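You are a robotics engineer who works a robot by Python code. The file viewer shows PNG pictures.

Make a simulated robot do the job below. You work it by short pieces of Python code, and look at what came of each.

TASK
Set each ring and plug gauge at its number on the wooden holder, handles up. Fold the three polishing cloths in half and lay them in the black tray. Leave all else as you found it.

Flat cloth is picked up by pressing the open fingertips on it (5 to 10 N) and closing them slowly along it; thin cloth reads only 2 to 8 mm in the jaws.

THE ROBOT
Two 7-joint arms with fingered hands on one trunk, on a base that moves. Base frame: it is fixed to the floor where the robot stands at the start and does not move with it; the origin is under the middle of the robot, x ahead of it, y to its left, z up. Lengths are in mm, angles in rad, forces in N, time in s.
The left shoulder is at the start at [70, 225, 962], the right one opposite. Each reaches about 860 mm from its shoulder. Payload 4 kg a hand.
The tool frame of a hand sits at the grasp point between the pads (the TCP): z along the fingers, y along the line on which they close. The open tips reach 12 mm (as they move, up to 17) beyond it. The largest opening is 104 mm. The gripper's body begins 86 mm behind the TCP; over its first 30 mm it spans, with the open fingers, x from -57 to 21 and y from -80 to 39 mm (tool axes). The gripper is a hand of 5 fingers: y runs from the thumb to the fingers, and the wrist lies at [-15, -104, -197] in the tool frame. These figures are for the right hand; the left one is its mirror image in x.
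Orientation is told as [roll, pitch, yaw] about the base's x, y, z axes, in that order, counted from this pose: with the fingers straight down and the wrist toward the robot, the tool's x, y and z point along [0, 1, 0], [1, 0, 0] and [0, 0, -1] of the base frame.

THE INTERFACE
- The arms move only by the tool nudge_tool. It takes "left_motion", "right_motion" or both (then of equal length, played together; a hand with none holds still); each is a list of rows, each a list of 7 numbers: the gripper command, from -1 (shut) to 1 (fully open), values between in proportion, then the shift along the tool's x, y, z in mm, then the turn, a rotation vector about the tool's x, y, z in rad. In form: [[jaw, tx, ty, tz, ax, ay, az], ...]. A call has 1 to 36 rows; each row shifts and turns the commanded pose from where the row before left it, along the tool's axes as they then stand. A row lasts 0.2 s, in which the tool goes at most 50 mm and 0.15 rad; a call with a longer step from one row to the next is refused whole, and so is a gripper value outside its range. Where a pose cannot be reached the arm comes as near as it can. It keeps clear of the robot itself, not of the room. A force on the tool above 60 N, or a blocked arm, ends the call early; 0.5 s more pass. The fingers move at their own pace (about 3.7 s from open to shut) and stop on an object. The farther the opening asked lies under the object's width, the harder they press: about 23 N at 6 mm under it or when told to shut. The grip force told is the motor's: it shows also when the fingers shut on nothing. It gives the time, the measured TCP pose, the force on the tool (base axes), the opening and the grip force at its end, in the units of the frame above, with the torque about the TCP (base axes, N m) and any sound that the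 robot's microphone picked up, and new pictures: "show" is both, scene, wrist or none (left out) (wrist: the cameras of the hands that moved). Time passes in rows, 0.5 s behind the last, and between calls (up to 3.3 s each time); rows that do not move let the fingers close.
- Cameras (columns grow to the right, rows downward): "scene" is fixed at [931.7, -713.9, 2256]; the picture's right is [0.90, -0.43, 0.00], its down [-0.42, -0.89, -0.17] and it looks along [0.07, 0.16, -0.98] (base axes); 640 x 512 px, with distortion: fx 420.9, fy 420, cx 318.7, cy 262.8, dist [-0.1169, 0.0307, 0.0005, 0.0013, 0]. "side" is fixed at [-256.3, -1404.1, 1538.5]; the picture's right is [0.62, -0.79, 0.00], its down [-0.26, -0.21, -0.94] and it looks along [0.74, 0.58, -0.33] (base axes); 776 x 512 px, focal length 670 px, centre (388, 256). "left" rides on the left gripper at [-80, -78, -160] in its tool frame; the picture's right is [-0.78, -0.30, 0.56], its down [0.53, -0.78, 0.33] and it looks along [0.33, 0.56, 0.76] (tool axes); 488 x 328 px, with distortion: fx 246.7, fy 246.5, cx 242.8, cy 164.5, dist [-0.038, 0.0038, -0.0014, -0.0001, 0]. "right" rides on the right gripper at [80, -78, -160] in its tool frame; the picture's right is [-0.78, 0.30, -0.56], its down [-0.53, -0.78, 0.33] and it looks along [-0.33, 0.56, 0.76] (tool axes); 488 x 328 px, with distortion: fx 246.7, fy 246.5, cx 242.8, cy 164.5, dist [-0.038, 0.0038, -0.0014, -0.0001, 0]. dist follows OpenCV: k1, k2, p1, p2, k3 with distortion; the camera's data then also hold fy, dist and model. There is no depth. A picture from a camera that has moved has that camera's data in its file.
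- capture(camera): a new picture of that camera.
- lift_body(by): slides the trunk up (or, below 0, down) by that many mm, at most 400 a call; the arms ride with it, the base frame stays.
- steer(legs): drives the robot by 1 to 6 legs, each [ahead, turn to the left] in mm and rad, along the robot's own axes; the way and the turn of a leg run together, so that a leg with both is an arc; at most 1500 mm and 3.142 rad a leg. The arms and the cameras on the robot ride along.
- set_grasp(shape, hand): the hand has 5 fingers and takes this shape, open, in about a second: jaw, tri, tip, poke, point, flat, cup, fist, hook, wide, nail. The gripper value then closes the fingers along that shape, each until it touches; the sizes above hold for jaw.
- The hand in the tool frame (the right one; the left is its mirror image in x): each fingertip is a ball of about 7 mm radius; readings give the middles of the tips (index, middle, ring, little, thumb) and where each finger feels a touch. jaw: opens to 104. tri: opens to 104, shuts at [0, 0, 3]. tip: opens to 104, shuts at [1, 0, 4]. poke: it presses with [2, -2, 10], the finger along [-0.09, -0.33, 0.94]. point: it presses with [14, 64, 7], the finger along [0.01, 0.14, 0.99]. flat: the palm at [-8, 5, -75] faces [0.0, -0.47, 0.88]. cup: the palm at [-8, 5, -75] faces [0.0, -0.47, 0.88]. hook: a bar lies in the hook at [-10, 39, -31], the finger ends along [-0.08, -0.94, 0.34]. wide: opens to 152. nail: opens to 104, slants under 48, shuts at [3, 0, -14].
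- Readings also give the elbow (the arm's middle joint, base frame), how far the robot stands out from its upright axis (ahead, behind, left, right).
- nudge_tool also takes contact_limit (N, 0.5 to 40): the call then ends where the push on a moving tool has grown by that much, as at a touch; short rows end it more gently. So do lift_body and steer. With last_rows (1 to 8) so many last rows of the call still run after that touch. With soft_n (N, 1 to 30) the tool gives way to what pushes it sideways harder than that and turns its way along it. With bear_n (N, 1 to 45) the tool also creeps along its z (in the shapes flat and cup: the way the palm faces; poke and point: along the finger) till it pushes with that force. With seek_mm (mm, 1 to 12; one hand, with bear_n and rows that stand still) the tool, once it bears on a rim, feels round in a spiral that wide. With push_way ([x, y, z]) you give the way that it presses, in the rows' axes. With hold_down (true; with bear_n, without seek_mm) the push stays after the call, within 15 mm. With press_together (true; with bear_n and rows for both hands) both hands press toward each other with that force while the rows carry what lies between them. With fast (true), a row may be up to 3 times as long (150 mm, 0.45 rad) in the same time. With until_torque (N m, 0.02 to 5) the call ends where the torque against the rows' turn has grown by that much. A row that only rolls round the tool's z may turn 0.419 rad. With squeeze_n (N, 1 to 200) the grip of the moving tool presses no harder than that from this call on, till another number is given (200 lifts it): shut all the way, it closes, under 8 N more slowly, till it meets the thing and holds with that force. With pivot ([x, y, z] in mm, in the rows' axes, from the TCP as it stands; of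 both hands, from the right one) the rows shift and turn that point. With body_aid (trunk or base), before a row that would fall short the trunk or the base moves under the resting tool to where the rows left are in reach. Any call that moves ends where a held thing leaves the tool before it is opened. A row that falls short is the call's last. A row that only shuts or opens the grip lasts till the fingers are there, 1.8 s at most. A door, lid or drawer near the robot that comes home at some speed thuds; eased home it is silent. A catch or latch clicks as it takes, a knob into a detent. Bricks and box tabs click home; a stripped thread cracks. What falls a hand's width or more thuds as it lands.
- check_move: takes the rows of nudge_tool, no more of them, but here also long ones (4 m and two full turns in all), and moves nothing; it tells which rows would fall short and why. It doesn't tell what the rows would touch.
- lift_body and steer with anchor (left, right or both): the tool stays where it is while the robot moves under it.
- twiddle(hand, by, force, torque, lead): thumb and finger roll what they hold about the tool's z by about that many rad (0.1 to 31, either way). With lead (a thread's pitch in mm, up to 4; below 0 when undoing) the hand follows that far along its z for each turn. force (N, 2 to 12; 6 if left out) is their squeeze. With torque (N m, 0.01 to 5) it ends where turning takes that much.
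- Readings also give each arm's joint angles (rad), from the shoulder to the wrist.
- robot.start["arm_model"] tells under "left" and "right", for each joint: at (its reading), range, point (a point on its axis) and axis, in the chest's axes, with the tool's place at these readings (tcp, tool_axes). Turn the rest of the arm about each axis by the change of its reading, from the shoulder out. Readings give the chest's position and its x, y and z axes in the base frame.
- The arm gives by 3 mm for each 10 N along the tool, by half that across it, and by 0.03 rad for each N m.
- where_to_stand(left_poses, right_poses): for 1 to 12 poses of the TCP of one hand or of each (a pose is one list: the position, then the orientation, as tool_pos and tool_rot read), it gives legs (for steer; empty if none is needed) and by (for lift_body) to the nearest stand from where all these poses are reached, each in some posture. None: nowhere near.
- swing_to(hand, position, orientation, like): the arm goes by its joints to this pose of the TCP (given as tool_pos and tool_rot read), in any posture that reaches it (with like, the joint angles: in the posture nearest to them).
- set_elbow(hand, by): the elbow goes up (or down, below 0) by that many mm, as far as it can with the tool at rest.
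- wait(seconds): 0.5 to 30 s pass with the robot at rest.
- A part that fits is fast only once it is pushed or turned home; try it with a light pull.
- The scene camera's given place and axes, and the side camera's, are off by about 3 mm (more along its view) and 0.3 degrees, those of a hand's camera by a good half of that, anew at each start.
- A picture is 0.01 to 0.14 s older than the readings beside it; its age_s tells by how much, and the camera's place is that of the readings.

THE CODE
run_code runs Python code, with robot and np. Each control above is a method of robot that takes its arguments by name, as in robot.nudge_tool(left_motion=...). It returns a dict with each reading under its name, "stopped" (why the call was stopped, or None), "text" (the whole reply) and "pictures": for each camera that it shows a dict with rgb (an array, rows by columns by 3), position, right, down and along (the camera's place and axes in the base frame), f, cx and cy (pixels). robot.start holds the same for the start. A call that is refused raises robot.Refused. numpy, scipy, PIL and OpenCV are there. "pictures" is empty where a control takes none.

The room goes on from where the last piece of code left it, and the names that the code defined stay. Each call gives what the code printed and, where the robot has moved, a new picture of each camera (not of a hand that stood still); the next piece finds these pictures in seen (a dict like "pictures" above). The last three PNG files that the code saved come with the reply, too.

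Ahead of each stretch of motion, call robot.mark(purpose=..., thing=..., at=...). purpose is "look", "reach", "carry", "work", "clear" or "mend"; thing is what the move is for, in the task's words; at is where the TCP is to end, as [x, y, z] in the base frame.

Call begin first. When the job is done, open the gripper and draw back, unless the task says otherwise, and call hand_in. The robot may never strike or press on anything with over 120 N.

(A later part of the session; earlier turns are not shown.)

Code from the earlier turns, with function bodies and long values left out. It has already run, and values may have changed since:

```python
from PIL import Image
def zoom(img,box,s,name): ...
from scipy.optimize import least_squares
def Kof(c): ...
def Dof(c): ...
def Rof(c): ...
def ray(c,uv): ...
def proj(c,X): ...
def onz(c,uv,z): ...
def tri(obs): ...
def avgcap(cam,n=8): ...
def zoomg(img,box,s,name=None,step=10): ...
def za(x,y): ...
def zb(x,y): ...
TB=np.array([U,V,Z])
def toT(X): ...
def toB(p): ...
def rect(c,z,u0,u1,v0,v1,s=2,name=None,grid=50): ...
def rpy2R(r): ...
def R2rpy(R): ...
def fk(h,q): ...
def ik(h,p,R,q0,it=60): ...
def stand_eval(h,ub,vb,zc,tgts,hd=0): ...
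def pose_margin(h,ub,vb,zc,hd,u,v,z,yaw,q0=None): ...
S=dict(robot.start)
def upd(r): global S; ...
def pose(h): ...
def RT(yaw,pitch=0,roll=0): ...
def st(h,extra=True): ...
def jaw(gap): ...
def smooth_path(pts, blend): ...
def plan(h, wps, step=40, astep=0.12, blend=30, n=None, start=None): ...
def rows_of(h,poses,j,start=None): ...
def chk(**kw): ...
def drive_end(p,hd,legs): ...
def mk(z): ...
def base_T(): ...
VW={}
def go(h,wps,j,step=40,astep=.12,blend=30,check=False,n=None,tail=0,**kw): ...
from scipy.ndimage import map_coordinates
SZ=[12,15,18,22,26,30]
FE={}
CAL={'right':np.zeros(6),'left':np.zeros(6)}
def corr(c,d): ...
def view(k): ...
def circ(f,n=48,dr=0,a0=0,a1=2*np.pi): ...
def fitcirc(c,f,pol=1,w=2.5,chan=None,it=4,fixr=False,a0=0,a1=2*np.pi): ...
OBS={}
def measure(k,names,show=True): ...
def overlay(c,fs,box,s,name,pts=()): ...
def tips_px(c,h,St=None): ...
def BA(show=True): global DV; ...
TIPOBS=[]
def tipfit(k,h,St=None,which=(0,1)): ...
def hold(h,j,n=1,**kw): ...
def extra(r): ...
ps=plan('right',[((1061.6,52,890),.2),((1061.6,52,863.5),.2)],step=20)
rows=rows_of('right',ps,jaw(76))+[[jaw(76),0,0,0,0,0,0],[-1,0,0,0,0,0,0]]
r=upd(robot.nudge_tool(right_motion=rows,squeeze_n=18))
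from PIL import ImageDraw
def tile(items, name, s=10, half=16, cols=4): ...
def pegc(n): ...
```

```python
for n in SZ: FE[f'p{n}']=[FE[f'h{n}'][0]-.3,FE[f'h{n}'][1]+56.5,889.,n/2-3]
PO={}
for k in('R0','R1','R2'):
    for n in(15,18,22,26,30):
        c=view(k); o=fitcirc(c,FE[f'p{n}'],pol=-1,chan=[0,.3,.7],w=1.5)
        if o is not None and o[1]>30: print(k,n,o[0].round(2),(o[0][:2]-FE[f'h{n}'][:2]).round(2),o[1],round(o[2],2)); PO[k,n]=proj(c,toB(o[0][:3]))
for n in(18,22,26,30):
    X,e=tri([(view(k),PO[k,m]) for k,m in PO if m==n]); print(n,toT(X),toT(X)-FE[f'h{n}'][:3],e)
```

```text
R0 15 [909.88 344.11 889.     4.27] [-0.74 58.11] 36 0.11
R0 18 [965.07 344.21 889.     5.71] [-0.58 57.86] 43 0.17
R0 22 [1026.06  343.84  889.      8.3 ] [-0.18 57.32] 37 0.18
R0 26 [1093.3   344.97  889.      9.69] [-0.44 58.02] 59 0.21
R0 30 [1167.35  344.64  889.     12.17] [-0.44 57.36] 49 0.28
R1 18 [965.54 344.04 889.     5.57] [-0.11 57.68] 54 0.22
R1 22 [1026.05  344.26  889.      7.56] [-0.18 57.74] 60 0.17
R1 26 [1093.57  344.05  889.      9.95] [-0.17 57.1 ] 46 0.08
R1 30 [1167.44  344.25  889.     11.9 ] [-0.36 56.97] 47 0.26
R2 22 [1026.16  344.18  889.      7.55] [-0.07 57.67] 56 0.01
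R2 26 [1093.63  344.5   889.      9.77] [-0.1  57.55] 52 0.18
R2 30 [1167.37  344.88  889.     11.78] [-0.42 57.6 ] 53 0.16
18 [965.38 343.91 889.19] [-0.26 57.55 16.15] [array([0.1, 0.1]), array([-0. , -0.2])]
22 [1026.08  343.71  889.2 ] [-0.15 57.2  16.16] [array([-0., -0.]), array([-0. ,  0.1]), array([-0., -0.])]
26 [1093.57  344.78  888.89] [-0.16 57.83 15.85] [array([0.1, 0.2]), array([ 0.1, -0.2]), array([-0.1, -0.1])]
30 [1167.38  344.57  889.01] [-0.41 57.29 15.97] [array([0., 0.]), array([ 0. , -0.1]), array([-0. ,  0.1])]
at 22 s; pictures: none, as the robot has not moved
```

```python
def setpegs():
    for n in SZ: FE[f'p{n}']=[FE[f'h{n}'][0]-.25,FE[f'h{n}'][1]+57.5,FE[f'h{n}'][2]+16,n/2-3.2]
setpegs()
HELD={}
def grab_off(h,top):
    p,R=pose(h); HELD[h]=R.T@(toB(top)-p); print('held offset (tool)',HELD[h].round(2))
def tcp_for(h,top,yaw): return toT(toB(top)-RT(yaw)@HELD[h])
def held_now(h):
    p,R=pose(h); return toT(p+R@HELD[h])
grab_off('right',[1061.85,52.4,868.5])
T=tcp_for('right',[*FE['p30'][:2],889+19.5+7],-.35); print(T)
robot.mark(purpose='carry',thing='ring gauge 30',at=toB([T[0],T[1],887.5]).tolist())
go('right',[((1061.7,52.6,940),.2),((T[0],T[1]-5,940),-.35),(T,-.35)],-1,check=True,blend=45); st('right')
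VW['R3']=avgcap('right',6)
measure('R3',['h30','h26','h22'])
hn=held_now('right'); print(hn, fitcirc(view('R3'),[*hn,15]))
overlay(view('R3'),[[*hn,15],FE['p26'],FE['p22'],FE['h30'],*pegc(30)],(60,60,360,320),4,'a.png')
```

```text
held offset (tool) [-0.06 -0.28 -5.1 ]
[1167.58  345.06  910.4 ]
["right joints allow a turn about the tool's z of: [1.047, -1.222]"]
right T [1169.2  344.7  911.3] rot [-0.002, 0.0, -0.356] F(uvz) [-3.3 -0.5 -4.3] gap 45.4 grip 17.7 stop None t 25.1
   q [1.477, 0.426, -1.349, 1.084, 0.918, -1.264, 0.887] elbow [1272.  -40. 1075.] chest [ 875. -360. 1100.]
R3 h30 [1168.44  287.84  873.04   15.59] d [0.65 0.56] 52 0.08 
R3 h26 [1094.41  287.47  873.04   13.63] d [0.67 0.52] 63 0.06 
R3 h22 none
[1169.15  344.4   916.4 ] (array([1168.35,  344.78,  916.4 ,   14.97]), 38, 0.07508216808770385)
at 25 s; pictures: scene, right, side, a.png
```

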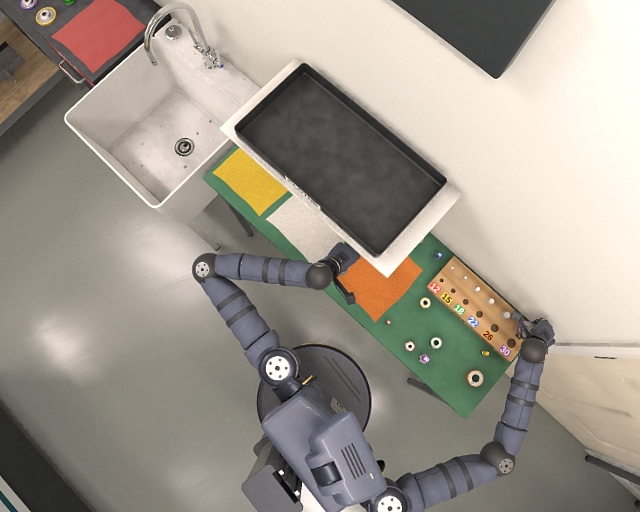

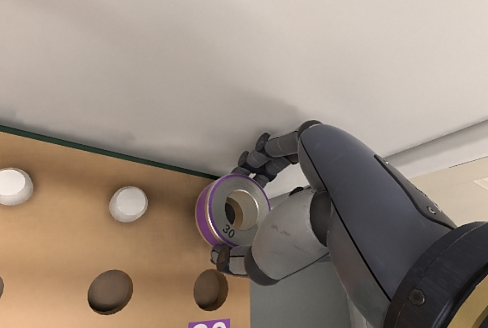

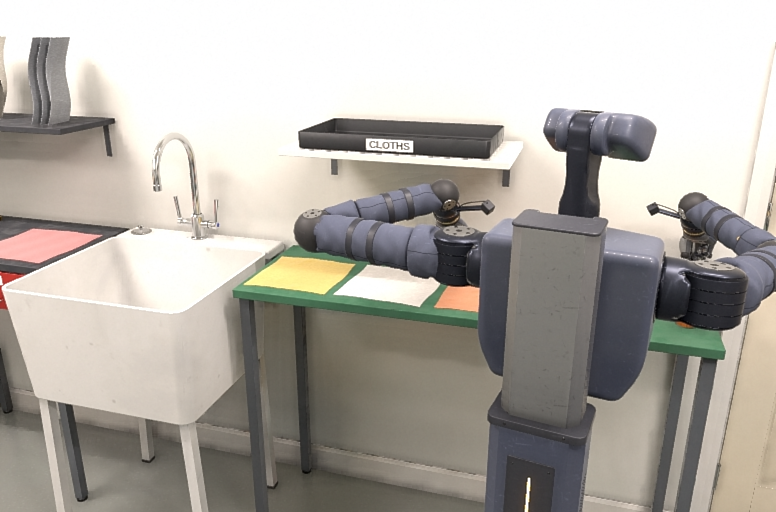

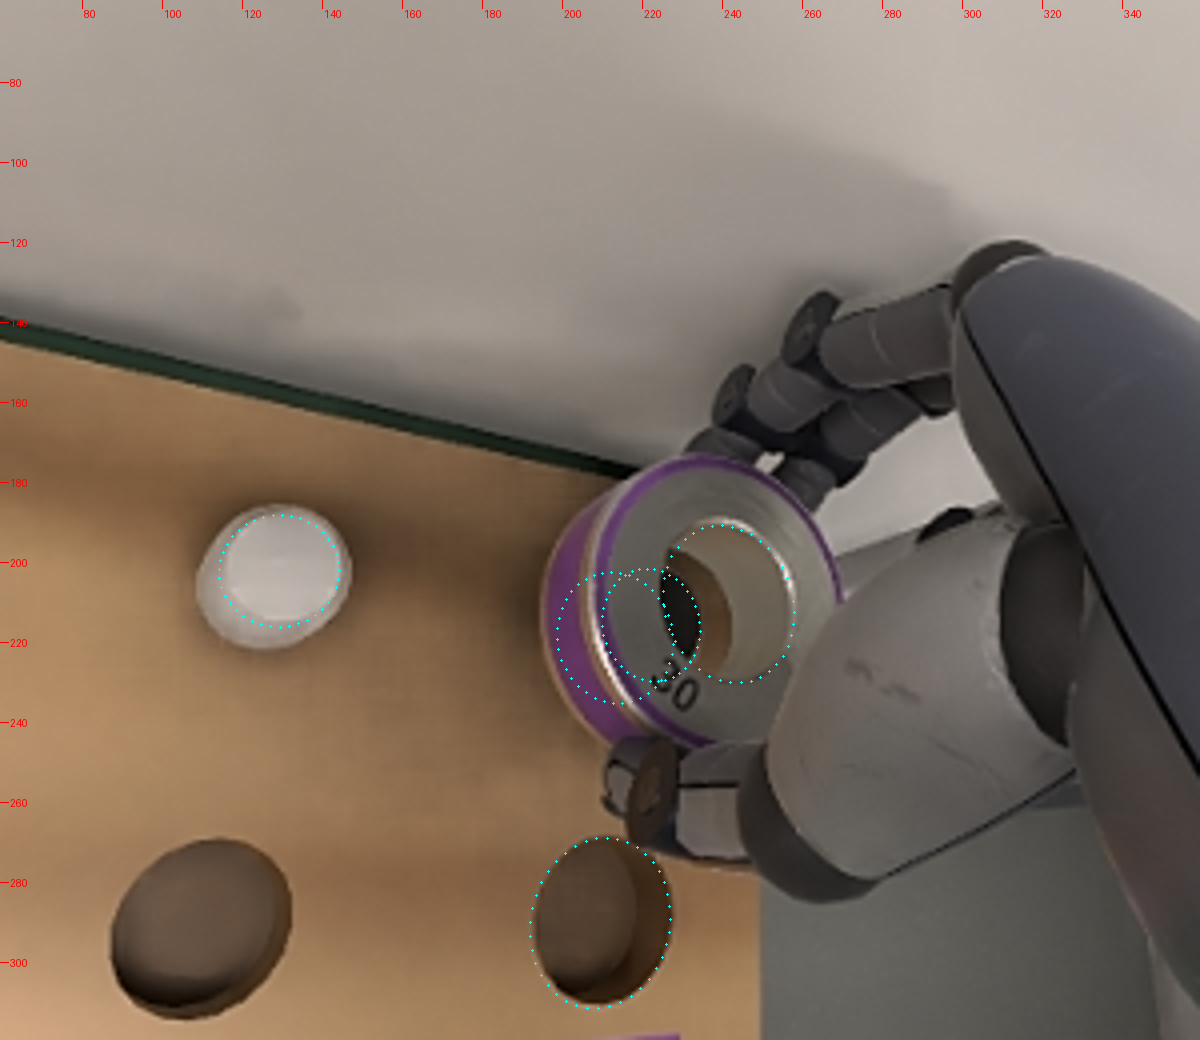

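```python
def rel(h,d,j,n=1,**kw):
    p,R=pose(h); v=R.T@(np.array(d,float)@TB)/n
    r=upd(robot.nudge_tool(**{h+'_motion':[[float(j),*map(float,v),0,0,0]]*n},**kw)); extra(r); return r
def relrows(h,ds,js):
    p,R=pose(h); return [[float(j),*map(float,R.T@(np.array(d,float)@TB)),0,0,0] for d,j in zip(ds,js)]
def lower(h,dxy,dz,lim=7):
    n=int(np.ceil((dz-4)/5)); ds=[[dxy[0],dxy[1],-4]]+[[0,0,-(dz-4)/n]]*n
    r=upd(robot.nudge_tool(**{h+'_motion':relrows(h,ds,[-1]*len(ds))},contact_limit=lim)); extra(r); st(h,False); print('held top at',held_now(h).round(1))
lower('right',(-.3,.5),25.5)
c=avgcap('right',4); zoomg(c['rgb'],(60,60,360,320),4,'a.png',20)
```

```text
['right_touch: [[9.2, 27.4, 4.4], [-7.6, 25.7, 3.9], -, -, [-0.1, -29.7, 3.4]]']
right T [1169.5  345.1  887.5] rot [-0.002, -0.007, -0.356] F(uvz) [-1.7  0.9 -1.3] gap 45.2 grip 17.8 stop None t 26.7
held top at [1169.4  344.8  892.6]
at 27 s; pictures: scene, right, side, a.png
```

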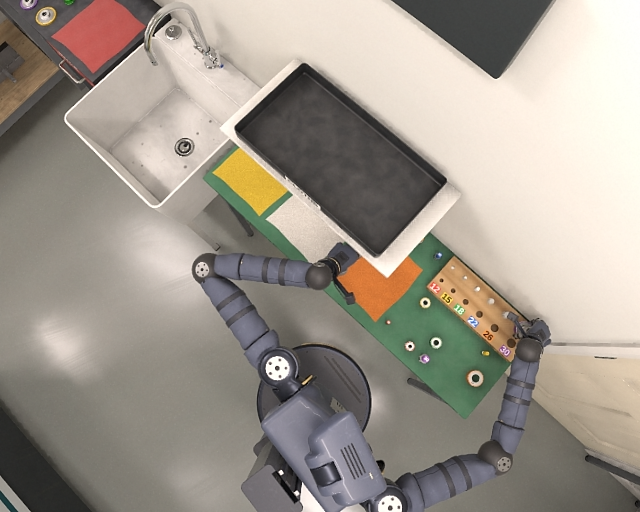

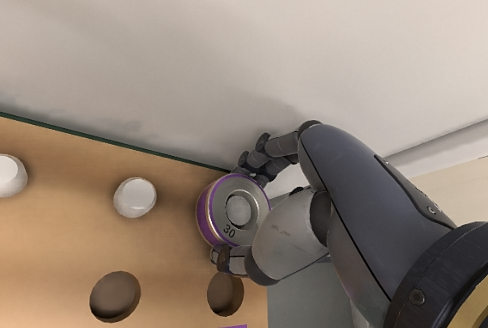

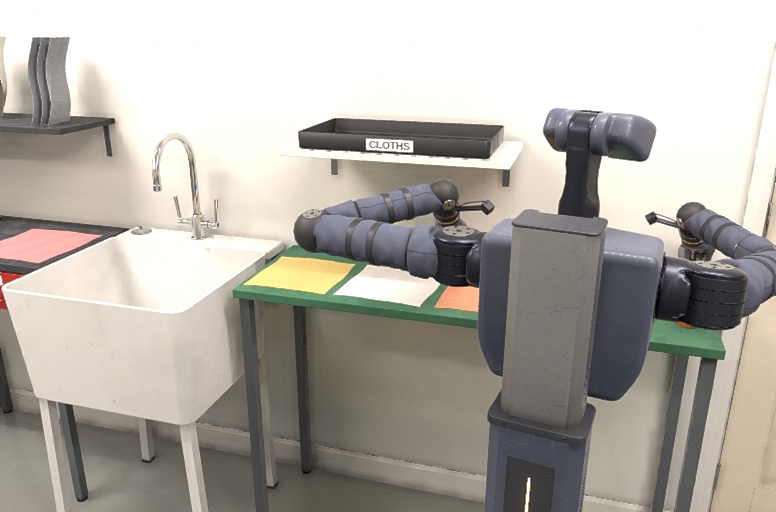

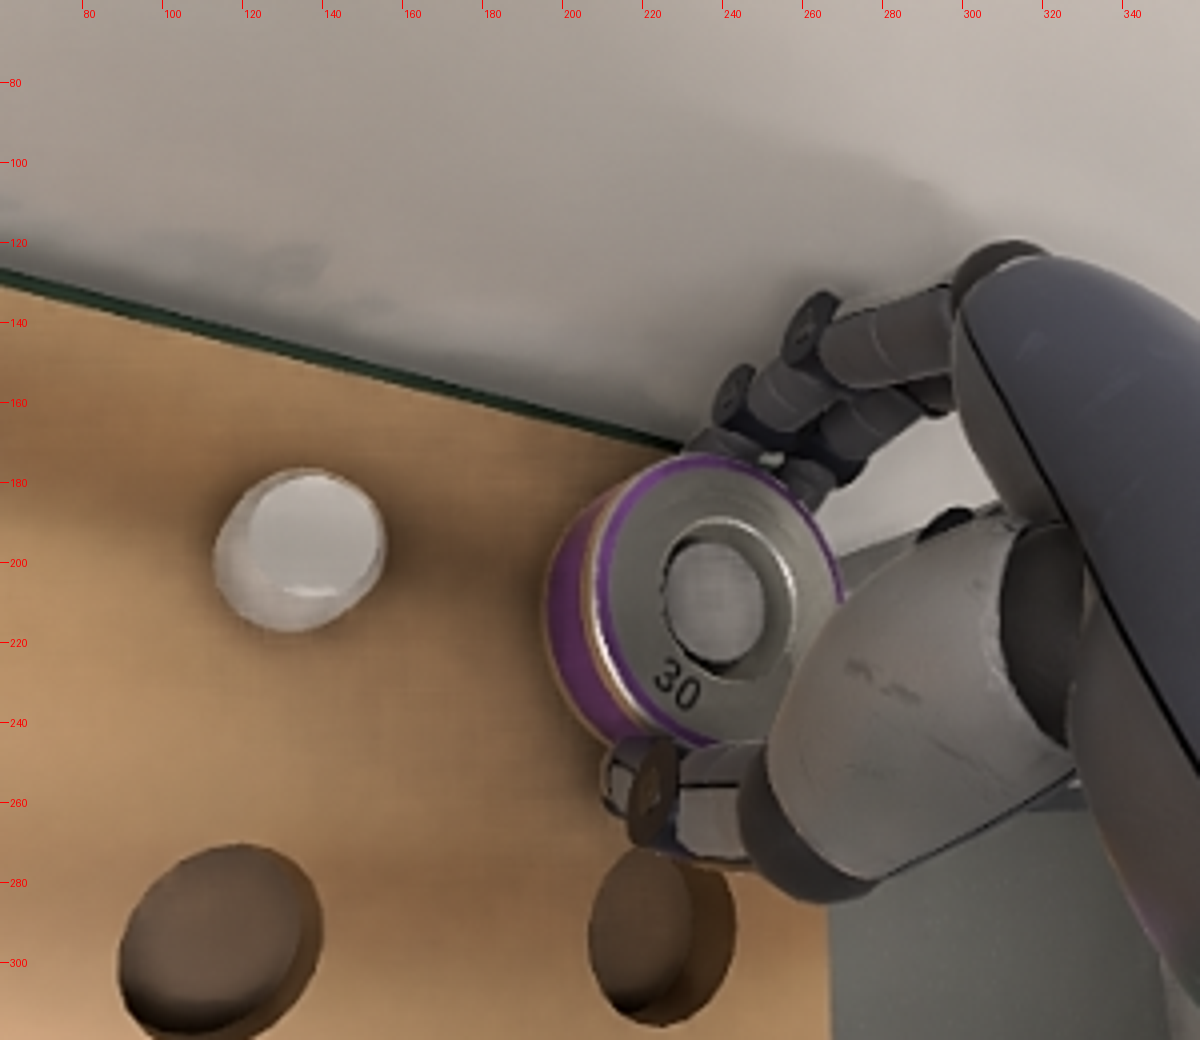

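```python
BA(False); setpegs(); print({n:np.round(FE[n][:3],1).tolist() for n in FE})
def release(h,gap,thing,up=22):
    p=toT(pose(h)[0]); robot.mark(purpose='clear',thing=thing,at=toB(p+[0,0,up]).tolist())
    rows=relrows(h,[[0,0,0],[0,0,up*.35],[0,0,up*.65]],[jaw(gap)]*3)
    r=upd(robot.nudge_tool(**{h+'_motion':rows})); st(h,False); return r
def pick(h,thing,via,P,yaw,gap,sq=18,above=35,blend=35,close=True):
    P=np.array(P,float); robot.mark(purpose='reach',thing=thing,at=toB(P).tolist())
    ps=plan(h,list(via)+[(P+[0,0,above+15],yaw),(P+[0,0,8],yaw)],blend=blend)+[(toB(P+[0,0,2]),RT(yaw)),(toB(P),RT(yaw))]
    rows=rows_of(h,ps,jaw(gap))
    t=robot.check_move(**{h+'_motion':rows})['text']
    if not t.startswith('every row is in reach'): print('NOT MOVED',t); return
    r=upd(robot.nudge_tool(**{h+'_motion':rows})); st(h,False); extra(r)
def shut(h,sq=18,d=(0,0,0)):
    rows=(relrows(h,[d],[jaw(S[h+'_finger_gap'])]) if np.any(d) else [])+[[-1,0,0,0,0,0,0]]
    r=upd(robot.nudge_tool(**{h+'_motion':rows},squeeze_n=sq)); st(h); extra(r)
release('right',63,'ring gauge 30')
pick('right','ring gauge 26',[((1165,325,935),-.35)],[*FE['r26'][:2],863.5],-.25,68,above=55)
VW['R4']=avgcap('right',4); measure('R4',['r26','h26','h22','h30','r18'])
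```

```text
{'h12': [857.0, 289.5, 872.8], 'h15': [910.8, 286.7, 872.8], 'h18': [965.9, 287.0, 872.8], 'h22': [1026.6, 287.1, 872.8], 'h26': [1094.2, 287.4, 872.8], 'h30': [1168.3, 287.7, 872.8], 'r30': [1061.9, 52.1, 868.1], 'r26': [1152.7, 120.2, 868.1], 'r18': [981.1, 119.5, 868.1], 'r15': [869.8, 193.3, 868.1], 'r12': [926.3, 51.9, 868.1], 'r22': [639.4, 343.3, 868.1], 'p12': [856.8, 347.0, 888.8], 'p15': [910.5, 344.2, 888.8], 'p18': [965.7, 344.5, 888.8], 'p22': [1026.3, 344.6, 888.8], 'p26': [1093.9, 344.9, 888.8], 'p30': [1168.1, 345.2, 888.8]}
right T [1169.5  341.2  905.1] rot [-0.002, 0.0, -0.366] F(uvz) [ -1.8 -11.6  -6.3] gap 63.7 grip 0.1 stop None t 28.5
right T [1154.4  124.3  865.5] rot [-0.002, -0.005, -0.239] F(uvz) [-0.5  1.1 -0.3] gap 69.2 grip 0.0 stop None t 30.9
[]
R4 r26 [1153.66  120.4   868.12   12.99] d [1.   0.17] 62 0.16 
R4 h26 [1094.3   287.45  872.78   13.57] d [0.12 0.02] 64 0.11 
R4 h22 none
R4 h30 [1168.3   287.57  872.78   15.52] d [-0.02 -0.12] 64 0.11 
R4 r18 none
at 31 s; pictures: scene, right, side
```

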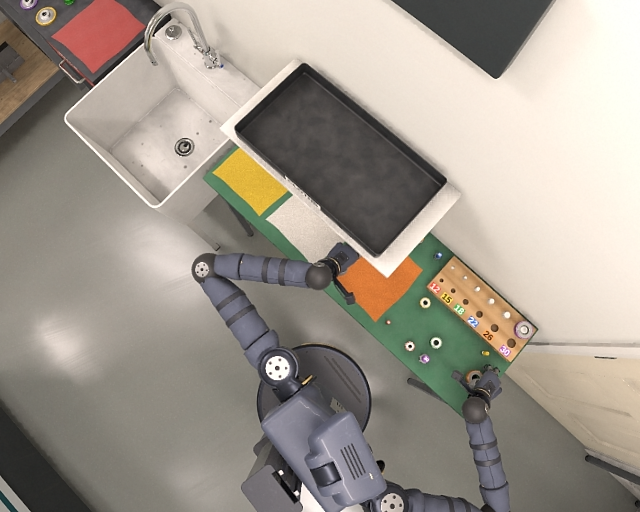

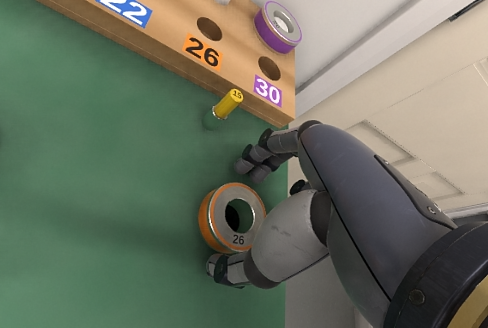

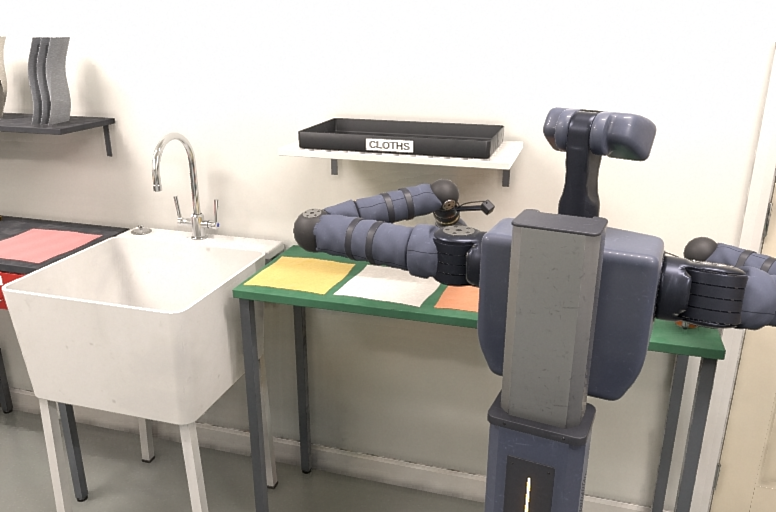

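```python
OBS.pop(('R4','r26'),None)
shut('right',18,(-.7,-3.8,-2)); print(S['right_fingertips'])
VW['R5']=avgcap('right',4); o=fitcirc(view('R5'),[1153.6,120.4,868.2,13]); print(o)
grab_off('right',o[0][:3])
c=view('R3'); 
for uv in [(70,141),(140,157.5),(205,172.3)]:
    print('table back edge',toT(onz(c,uv,848.8)))
c=view('R5'); o30=fitcirc(c,[*FE['p30'][:2],892.3,15]); print(o30)
overlay(c,[[*FE['p30'][:2],892.3,15],[*FE['p30'][:2],873,29],[*o[0][:3],13],[*o[0][:2],849,26],[*o[0][:2],866,26]],(160,0,340,280),5,'a.png')
```

```text
right T [1153.7  120.   863.5] rot [-0.002, -0.003, -0.239] F(uvz) [-1.6 -0.2 -1.2] gap 42.1 grip 18.0 stop None t 33.0
   q [1.292, 0.955, -1.381, 2.133, 0.796, -1.417, 1.274] elbow [1393. -169. 1047.] chest [ 874. -361. 1101.]
['right_touch: [[7.9, 24.3, 4.2], [-7.0, 24.2, 3.9], -, -, [-0.1, -24.9, 2.5]]']
[[10.0, 27.8, 3.6], [-8.9, 28.6, 2.9], [-25.0, -7.1, -60.3], [-35.5, -7.8, -66.1], [-0.2, -29.6, 3.2]]
(array([1153.66,  120.21,  868.2 ,   12.99]), 63, 0.09817738724625791)
held offset (tool) [ 0.08  0.17 -4.7 ]
table back edge [1045.41  396.29  848.8 ]
table back edge [1100.84  396.57  848.8 ]
table back edge [1166.73  397.31  848.8 ]
(array([1169.2 ,  348.3 ,  892.3 ,   15.31]), 47, 0.3590326674189779)
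at 33 s; pictures: scene, right, side, a.png
```

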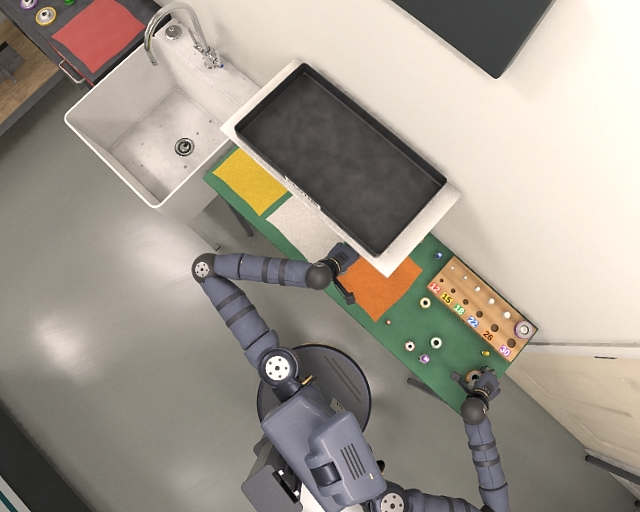

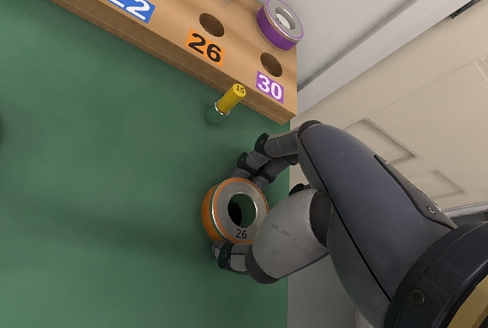

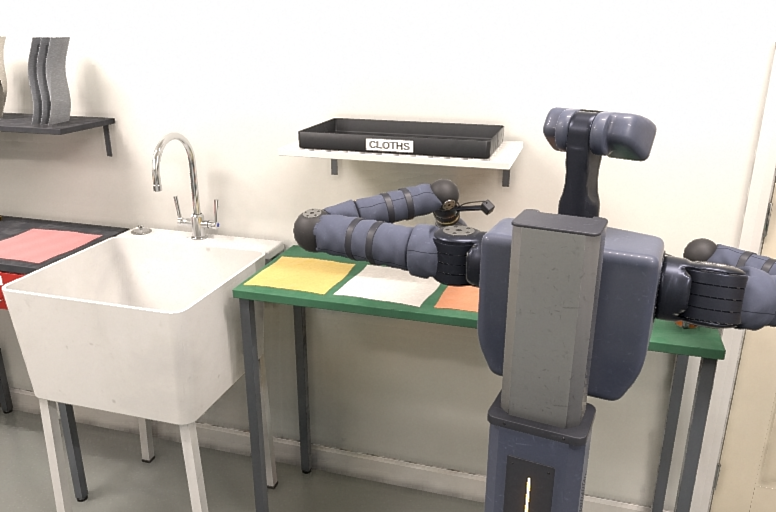

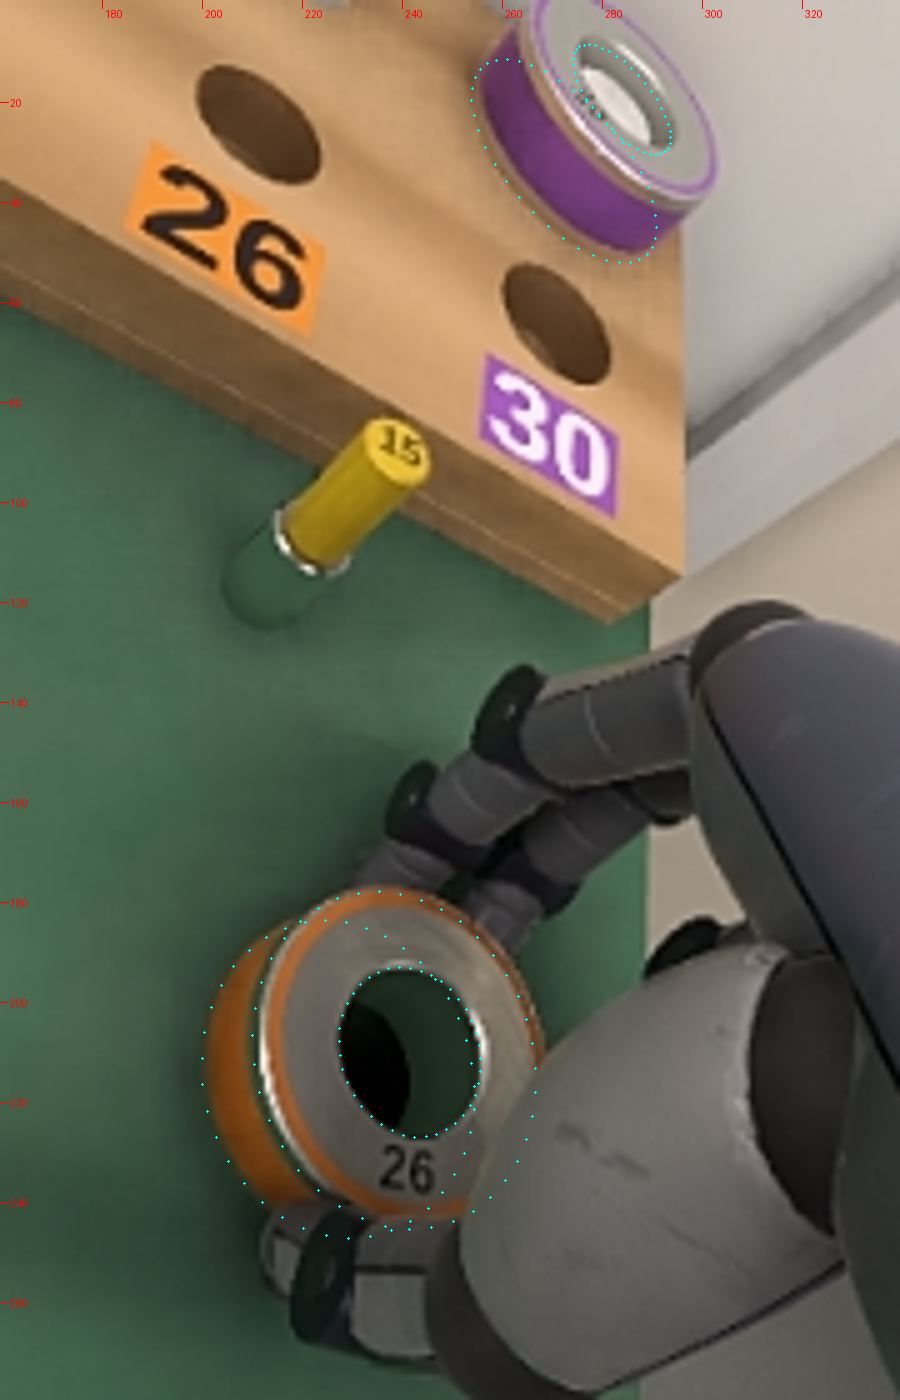

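```python
def carry(h,thing,top,yaw,zt=940,zend=None,via=(),blend=35):
    T=tcp_for(h,top,yaw); p=toT(pose(h)[0])
    robot.mark(purpose='carry',thing=thing,at=toB([T[0],T[1],zend if zend else T[2]-23]).tolist())
    dirn=T[:2]-p[:2]; dirn/=np.linalg.norm(dirn)
    ps=plan(h,[((p[0],p[1],zt),None),*via,((T[0]-3*dirn[0],T[1]-3*dirn[1],max(zt,T[2]+20)),yaw),(T+[0,0,3],yaw)],blend=blend)+[(toB(T),RT(yaw))]
    rows=rows_of(h,ps,-1); t=robot.check_move(**{h+'_motion':rows})['text']
    if not t.startswith('every row is in reach'): print('NOT MOVED',t); return
    r=upd(robot.nudge_tool(**{h+'_motion':rows})); st(h); extra(r)
NV={'right':6,'left':1}
def look(h,n=4):
    k=('R' if h=='right' else 'L')+str(NV[h]); NV[h]+=1; VW[k]=avgcap(h,n); VW[k]['S']=dict(S); return k
def holes_shift(k,names):
    c=view(k); ds=[]
    for n in names:
        o=fitcirc(c,FE[n])
        if o is not None and o[1]>=45 and o[2]<.25:
            ds.append(o[0][:2]-FE[n][:2]); print('  ',n,ds[-1].round(2),round(o[0][3],2),o[1],round(o[2],2))
            if o[1]>=55: OBS[k,n]=(proj(c,toB(o[0][:3])),0)
    return np.mean(ds,0) if ds else None
def ring_check(h,n,names):
    k=look(h); c=view(k); sh=holes_shift(k,names); hn=held_now(h)
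    o=fitcirc(c,[*hn,n/2],chan=[.3,.3,.4]); o2=fitcirc(c,[*hn,n/2],chan=[.3,.3,.4],fixr=True,w=1.5)
    peg=np.array(FE[f'p{n}'][:2])+(sh if sh is not None else 0)
    print(k,'held by pose',hn.round(2),'by picture',o,o2,'peg',peg.round(2))
    x,y=proj(c,toB(hn)).astype(int)
    overlay(c,[[*hn,n/2],[*hn[:2],hn[2]-2,{30:29,26:26,22:23,18:20.5,15:19,12:17}[n]]]+[FE[m] for m in names]+[FE[f'p{m}'] for m in SZ if m!=n],(max(0,x-160),60,min(488,x+160),328),4,'a.png')
    return peg,hn
carry('right','ring gauge 26',[*FE['p26'][:2],889+19.5+7],-.35)
peg,hn=ring_check('right',26,['h22','h26','h30'])
```

```text
right T [1093.7  345.5  911.7] rot [-0.002, -0.005, -0.347] F(uvz) [-2.5  0.9 -2.7] gap 40.6 grip 17.4 stop None t 35.5
   q [1.494, 0.298, -1.388, 1.087, 0.888, -1.311, 1.007] elbow [1234.  -22. 1079.] chest [ 874. -360. 1100.]
['right_touch: [[8.0, 24.7, 3.8], [-7.3, 23.1, 4.3], -, -, [-0.1, -26.1, 3.3]]']
   h22 [-0.01  0.1 ] 11.68 56 0.06
   h26 [0.06 0.01] 13.64 61 0.07
R6 held by pose [1093.71  345.65  916.4 ] by picture (array([1093.24,  345.29,  916.4 ,   13.11]), 41, 0.13032060322101202) (array([1093.23,  345.35,  916.4 ,   13.  ]), 41, 0.14845098916755362) peg [1093.96  344.98]
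at 35 s; pictures: scene, right, side, a.png
```

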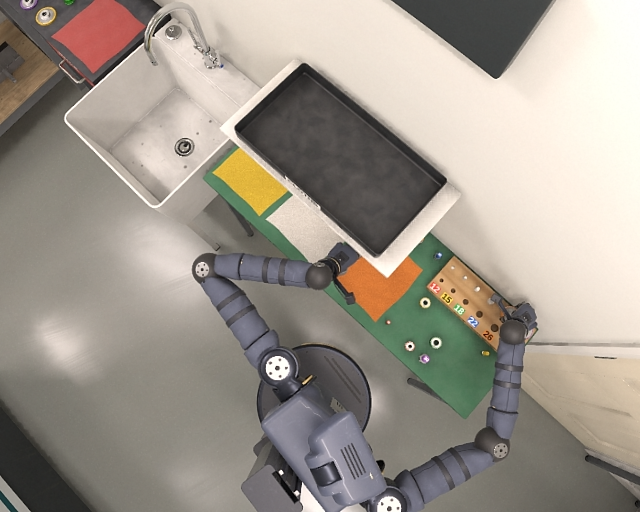

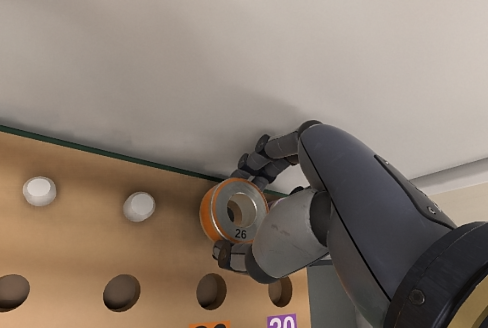

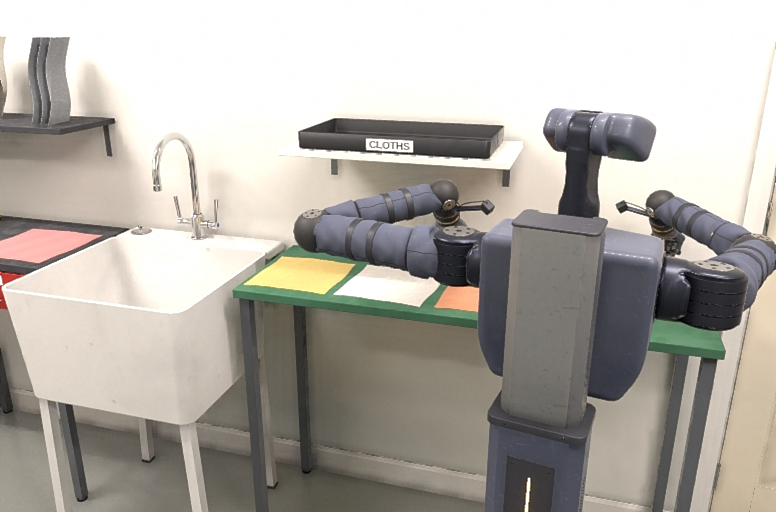

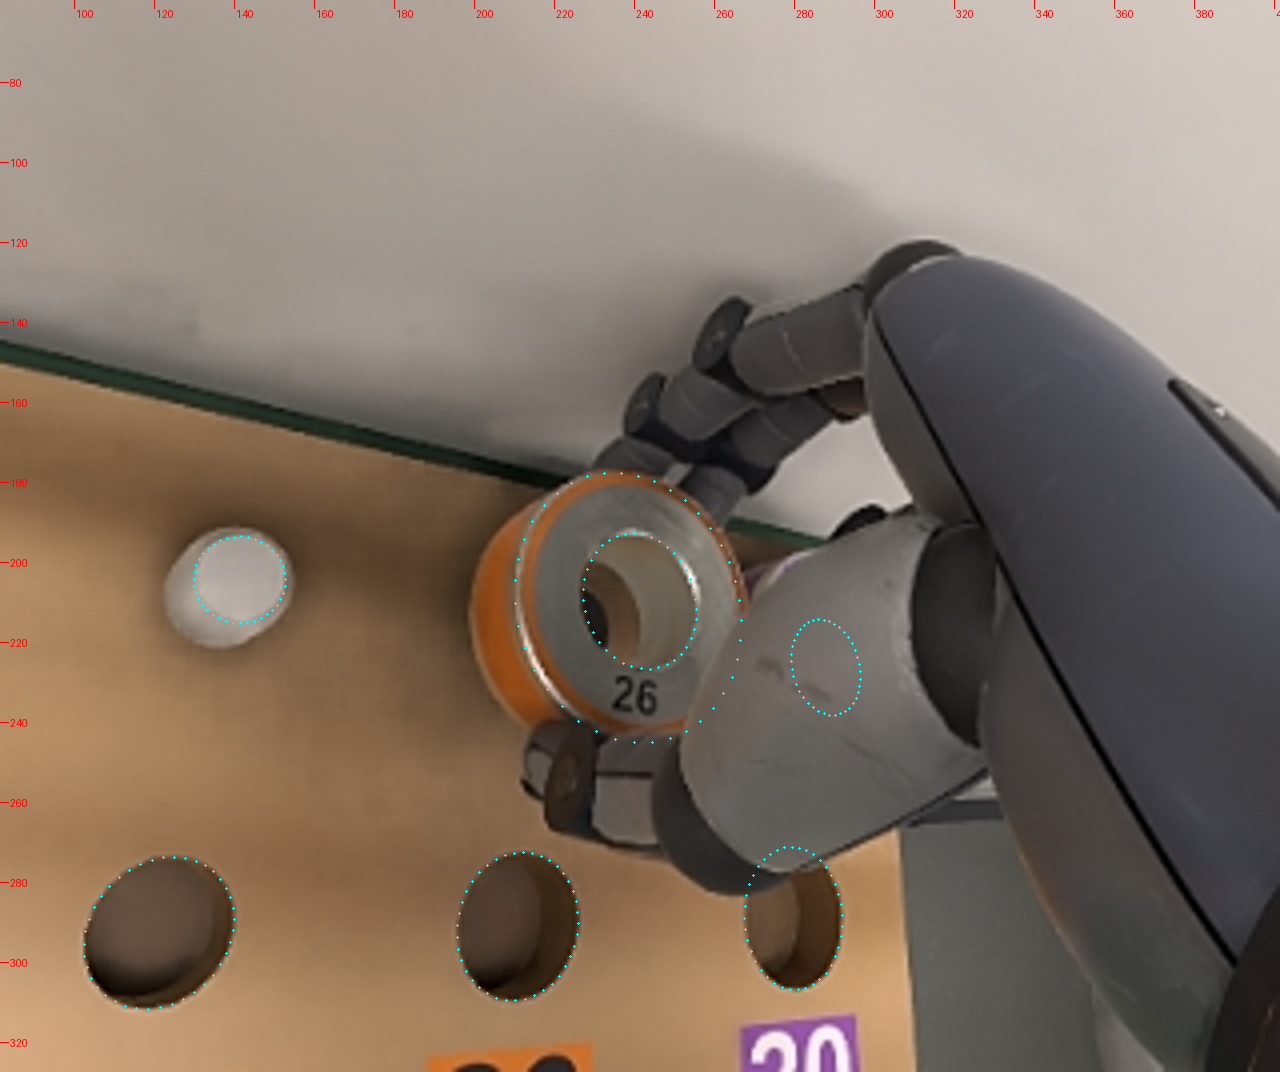

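```python
lower('right',(.5,-.3),25.8)
```

```text
['right_touch: [[8.1, 24.0, 3.5], [-5.6, 24.4, 3.5], -, -, [-0.9, -25.0, 2.9]]']
right T [1094.4  345.   887.6] rot [0.003, -0.002, -0.347] F(uvz) [-0.5  0.6  0. ] gap 40.3 grip 17.5 stop None t 37.2
held top at [1094.4  345.2  892.3]
at 37 s; pictures: scene, right, side
```

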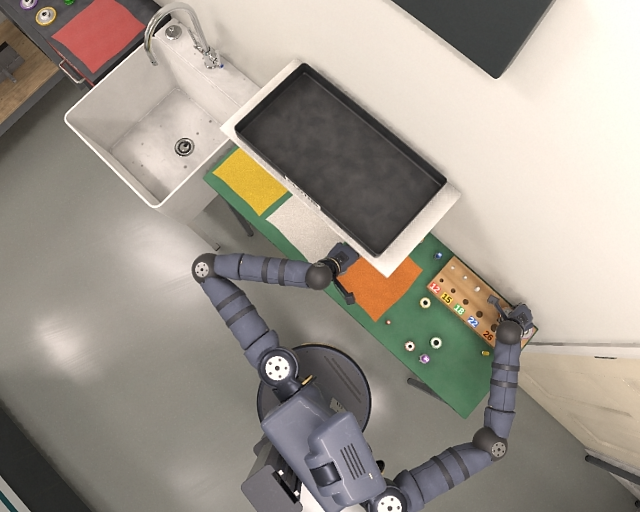

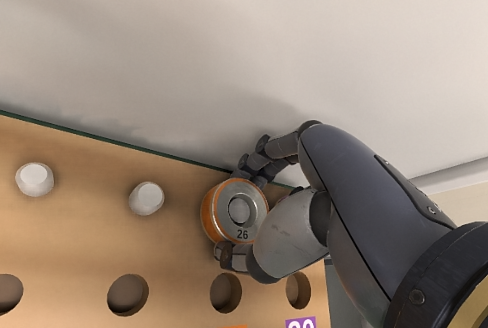

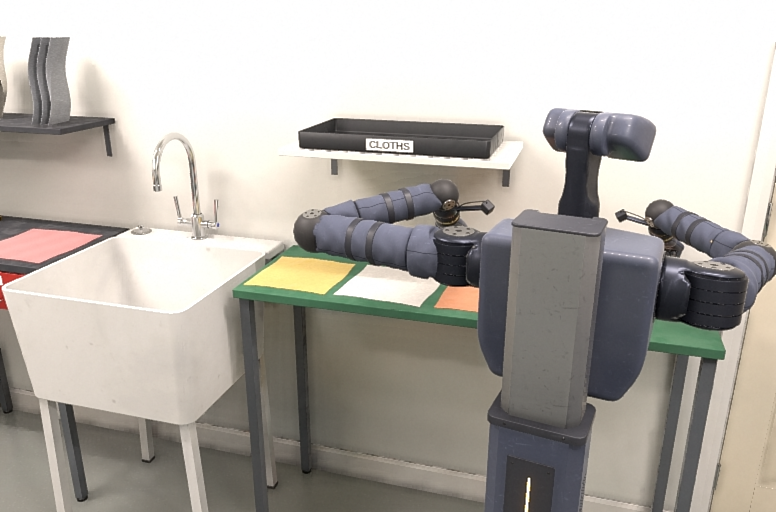

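```python
# rough top centres by eye, then triangulate
pp=tri([(view('R1'),(159.8,152.9)),(view('R2'),(179.3,119.8))]); print('purple',toT(pp[0]),pp[1])
yp=tri([(view('R0'),(109.6,138.9)),(view('R5'),(238.8,89.8))]); print('yellow',toT(yp[0]),yp[1])
def plugc(u,v,n,top,rh,zb=848.6,zs=None):
    zs=zs or zb+26
    return [[u,v,top,rh],[u,v,zs,n/2],[u,v,zb,n/2]]
P30=toT(pp[0]); P15=toT(yp[0])
tile([(view(k),[*P30[:2],878],plugc(*P30[:2],30,P30[2],10.5)) for k in('R1','R2')]+[(view(k),[*P15[:2],878],plugc(*P15[:2],15,P15[2],6)) for k in('R0','R5')],'a.png',s=9,half=36,cols=2)
```

```text
purple [985.34  53.94 895.38] [array([-0.2, -0.1]), array([0.3, 0.2])]
yellow [1120.97  201.48  896.86] [array([0.1, 0.3]), array([-0.2, -0.6])]
at 37 s; pictures: a.png
```

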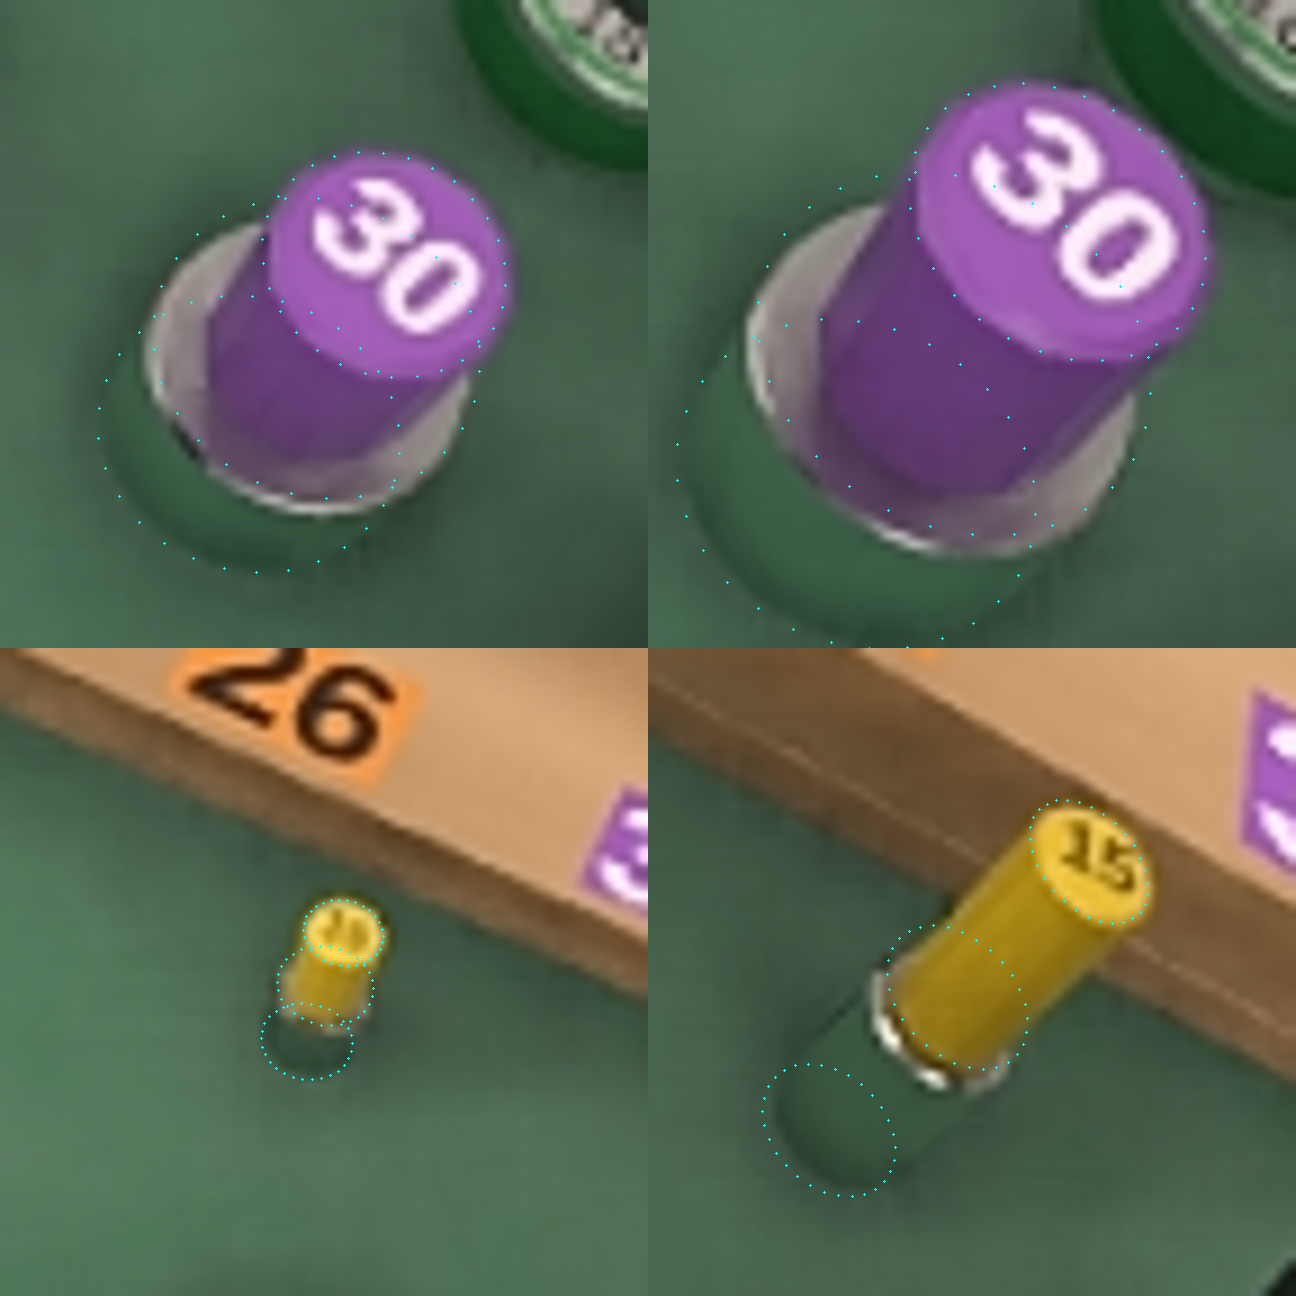

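```python
def release(h,gap,thing,up=24,back=(0,-1),drift=(0,-6)):
    p=toT(pose(h)[0]); robot.mark(purpose='clear',thing=thing,at=toB(p+[back[0]+drift[0],back[1]+drift[1],up]).tolist())
    rows=relrows(h,[[0,0,0],[back[0],back[1],up*.15],[0,0,up*.3],[drift[0],drift[1],up*.55]],[jaw(gap)]*4)
    r=upd(robot.nudge_tool(**{h+'_motion':rows})); st(h,False); return r
release('right',53,'ring gauge 26')
pick('right','ring gauge 18',[((1080,315,930),-.35)],[*FE['r18'][:2],863.5],-.3,56,above=50)
k=look('right'); o=fitcirc(view(k),FE['r18']); print(o); holes_shift(k,['h12','h15','h18','h22'])
```

```text
right T [1094.4  338.1  909.7] rot [0.002, 0.0, -0.347] F(uvz) [ 0.8  1.7 -3.2] gap 54.9 grip 0.1 stop None t 39.5
right T [980.5 119.8 863.5] rot [-0.002, -0.002, -0.302] F(uvz) [-2.3  1.5 -2. ] gap 55.1 grip 0.0 stop None t 42.0
[]
(array([980.8 , 119.56, 868.12,   8.9 ]), 64, 0.07999490421267286)
   h15 [0.08 0.36] 8.12 64 0.12
   h18 [0.11 0.31] 9.57 64 0.01
   h22 [0.12 0.47] 11.5 64 0.15
at 42 s; pictures: scene, right, side
```

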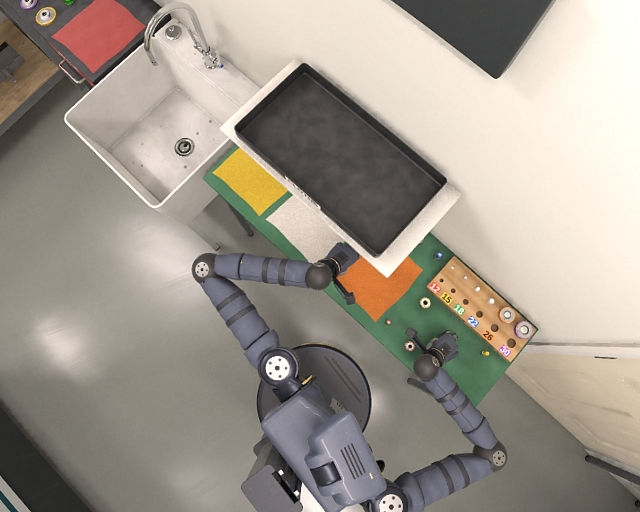

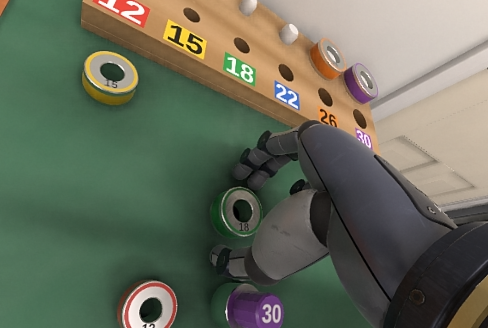

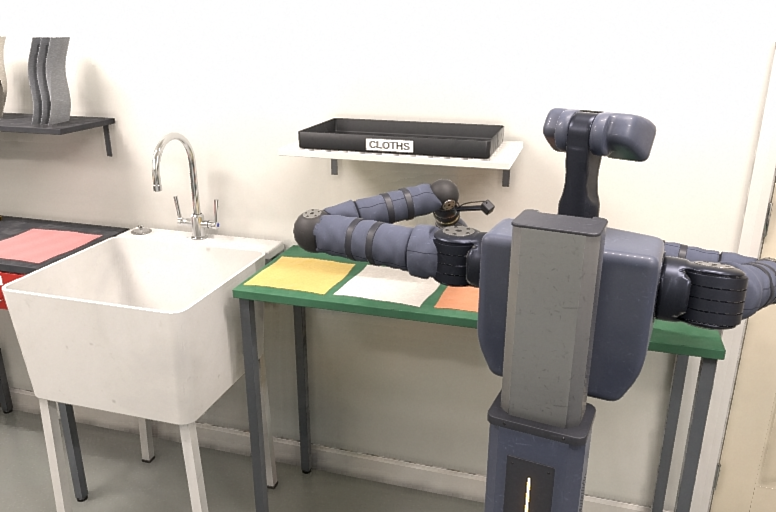

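```python
def grip_ring(h,n,sq=15,d=(0,0,0)):
    shut(h,sq,d); k=look(h); o=fitcirc(view(k),FE[f'r{n}']); print(k,o); grab_off(h,o[0][:3]); return k
grip_ring('right',18)
carry('right','ring gauge 18',[*FE['p18'][:2],889+19.5+7],-.28,zt=925)
peg,hn=ring_check('right',18,['h15','h18','h22'])
print(fitcirc(view('R9'),[857,286.5,872.8,6.65]))
```

```text
right T [980.2 119.5 863.2] rot [-0.002, 0.0, -0.3] F(uvz) [-2.4  0.8 -2.4] gap 29.2 grip 11.8 stop None t 43.7
   q [1.361, 0.414, -1.484, 2.028, 0.754, -1.745, 1.656] elbow [1267.  -44. 1037.] chest [ 874. -361. 1100.]
['left_mean force: [-1.6, 0.5, -0.93]', 'right_mean force: [0.63, 2.61, -2.02]', 'right_touch: [[5.9, 15.9, 4.0], [-7.4, 16.9, 4.1], -, -, [0.5, -18.8, 3.1]]']
R8 (array([980.94, 118.44, 868.12,   8.91]), 64, 0.08715129179192171)
held offset (tool) [-0.99 -0.76 -4.91]
right T [965.1 346.1 910.4] rot [0.004, -0.002, -0.282] F(uvz) [-2.   0.3 -0.9] gap 28.5 grip 15.2 stop None t 46.4
   q [1.492, 0.023, -1.375, 0.942, 0.836, -1.344, 1.065] elbow [1147.    1. 1077.] chest [ 874. -360. 1100.]
['right_touch: [[6.4, 16.8, 4.0], [-6.5, 17.1, 3.8], -, -, [-0.5, -18.9, 3.4]]']
   h15 [0.18 0.27] 8.19 64 0.06
   h18 [0.28 0.2 ] 9.65 64 0.08
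   h22 [0.22 0.35] 11.66 64 0.08
R9 held by pose [965.9  345.13 915.31] by picture (array([966.16, 345.35, 915.31,   8.94]), 58, 0.15223912745177604) (array([966.13, 345.33, 915.31,   9.  ]), 58, 0.17178108466853104) peg [965.89 344.78]
(array([859.74, 286.8 , 872.8 ,   6.71]), 64, 0.05144065751260696)
at 46 s; pictures: scene, right, side, a.png
```

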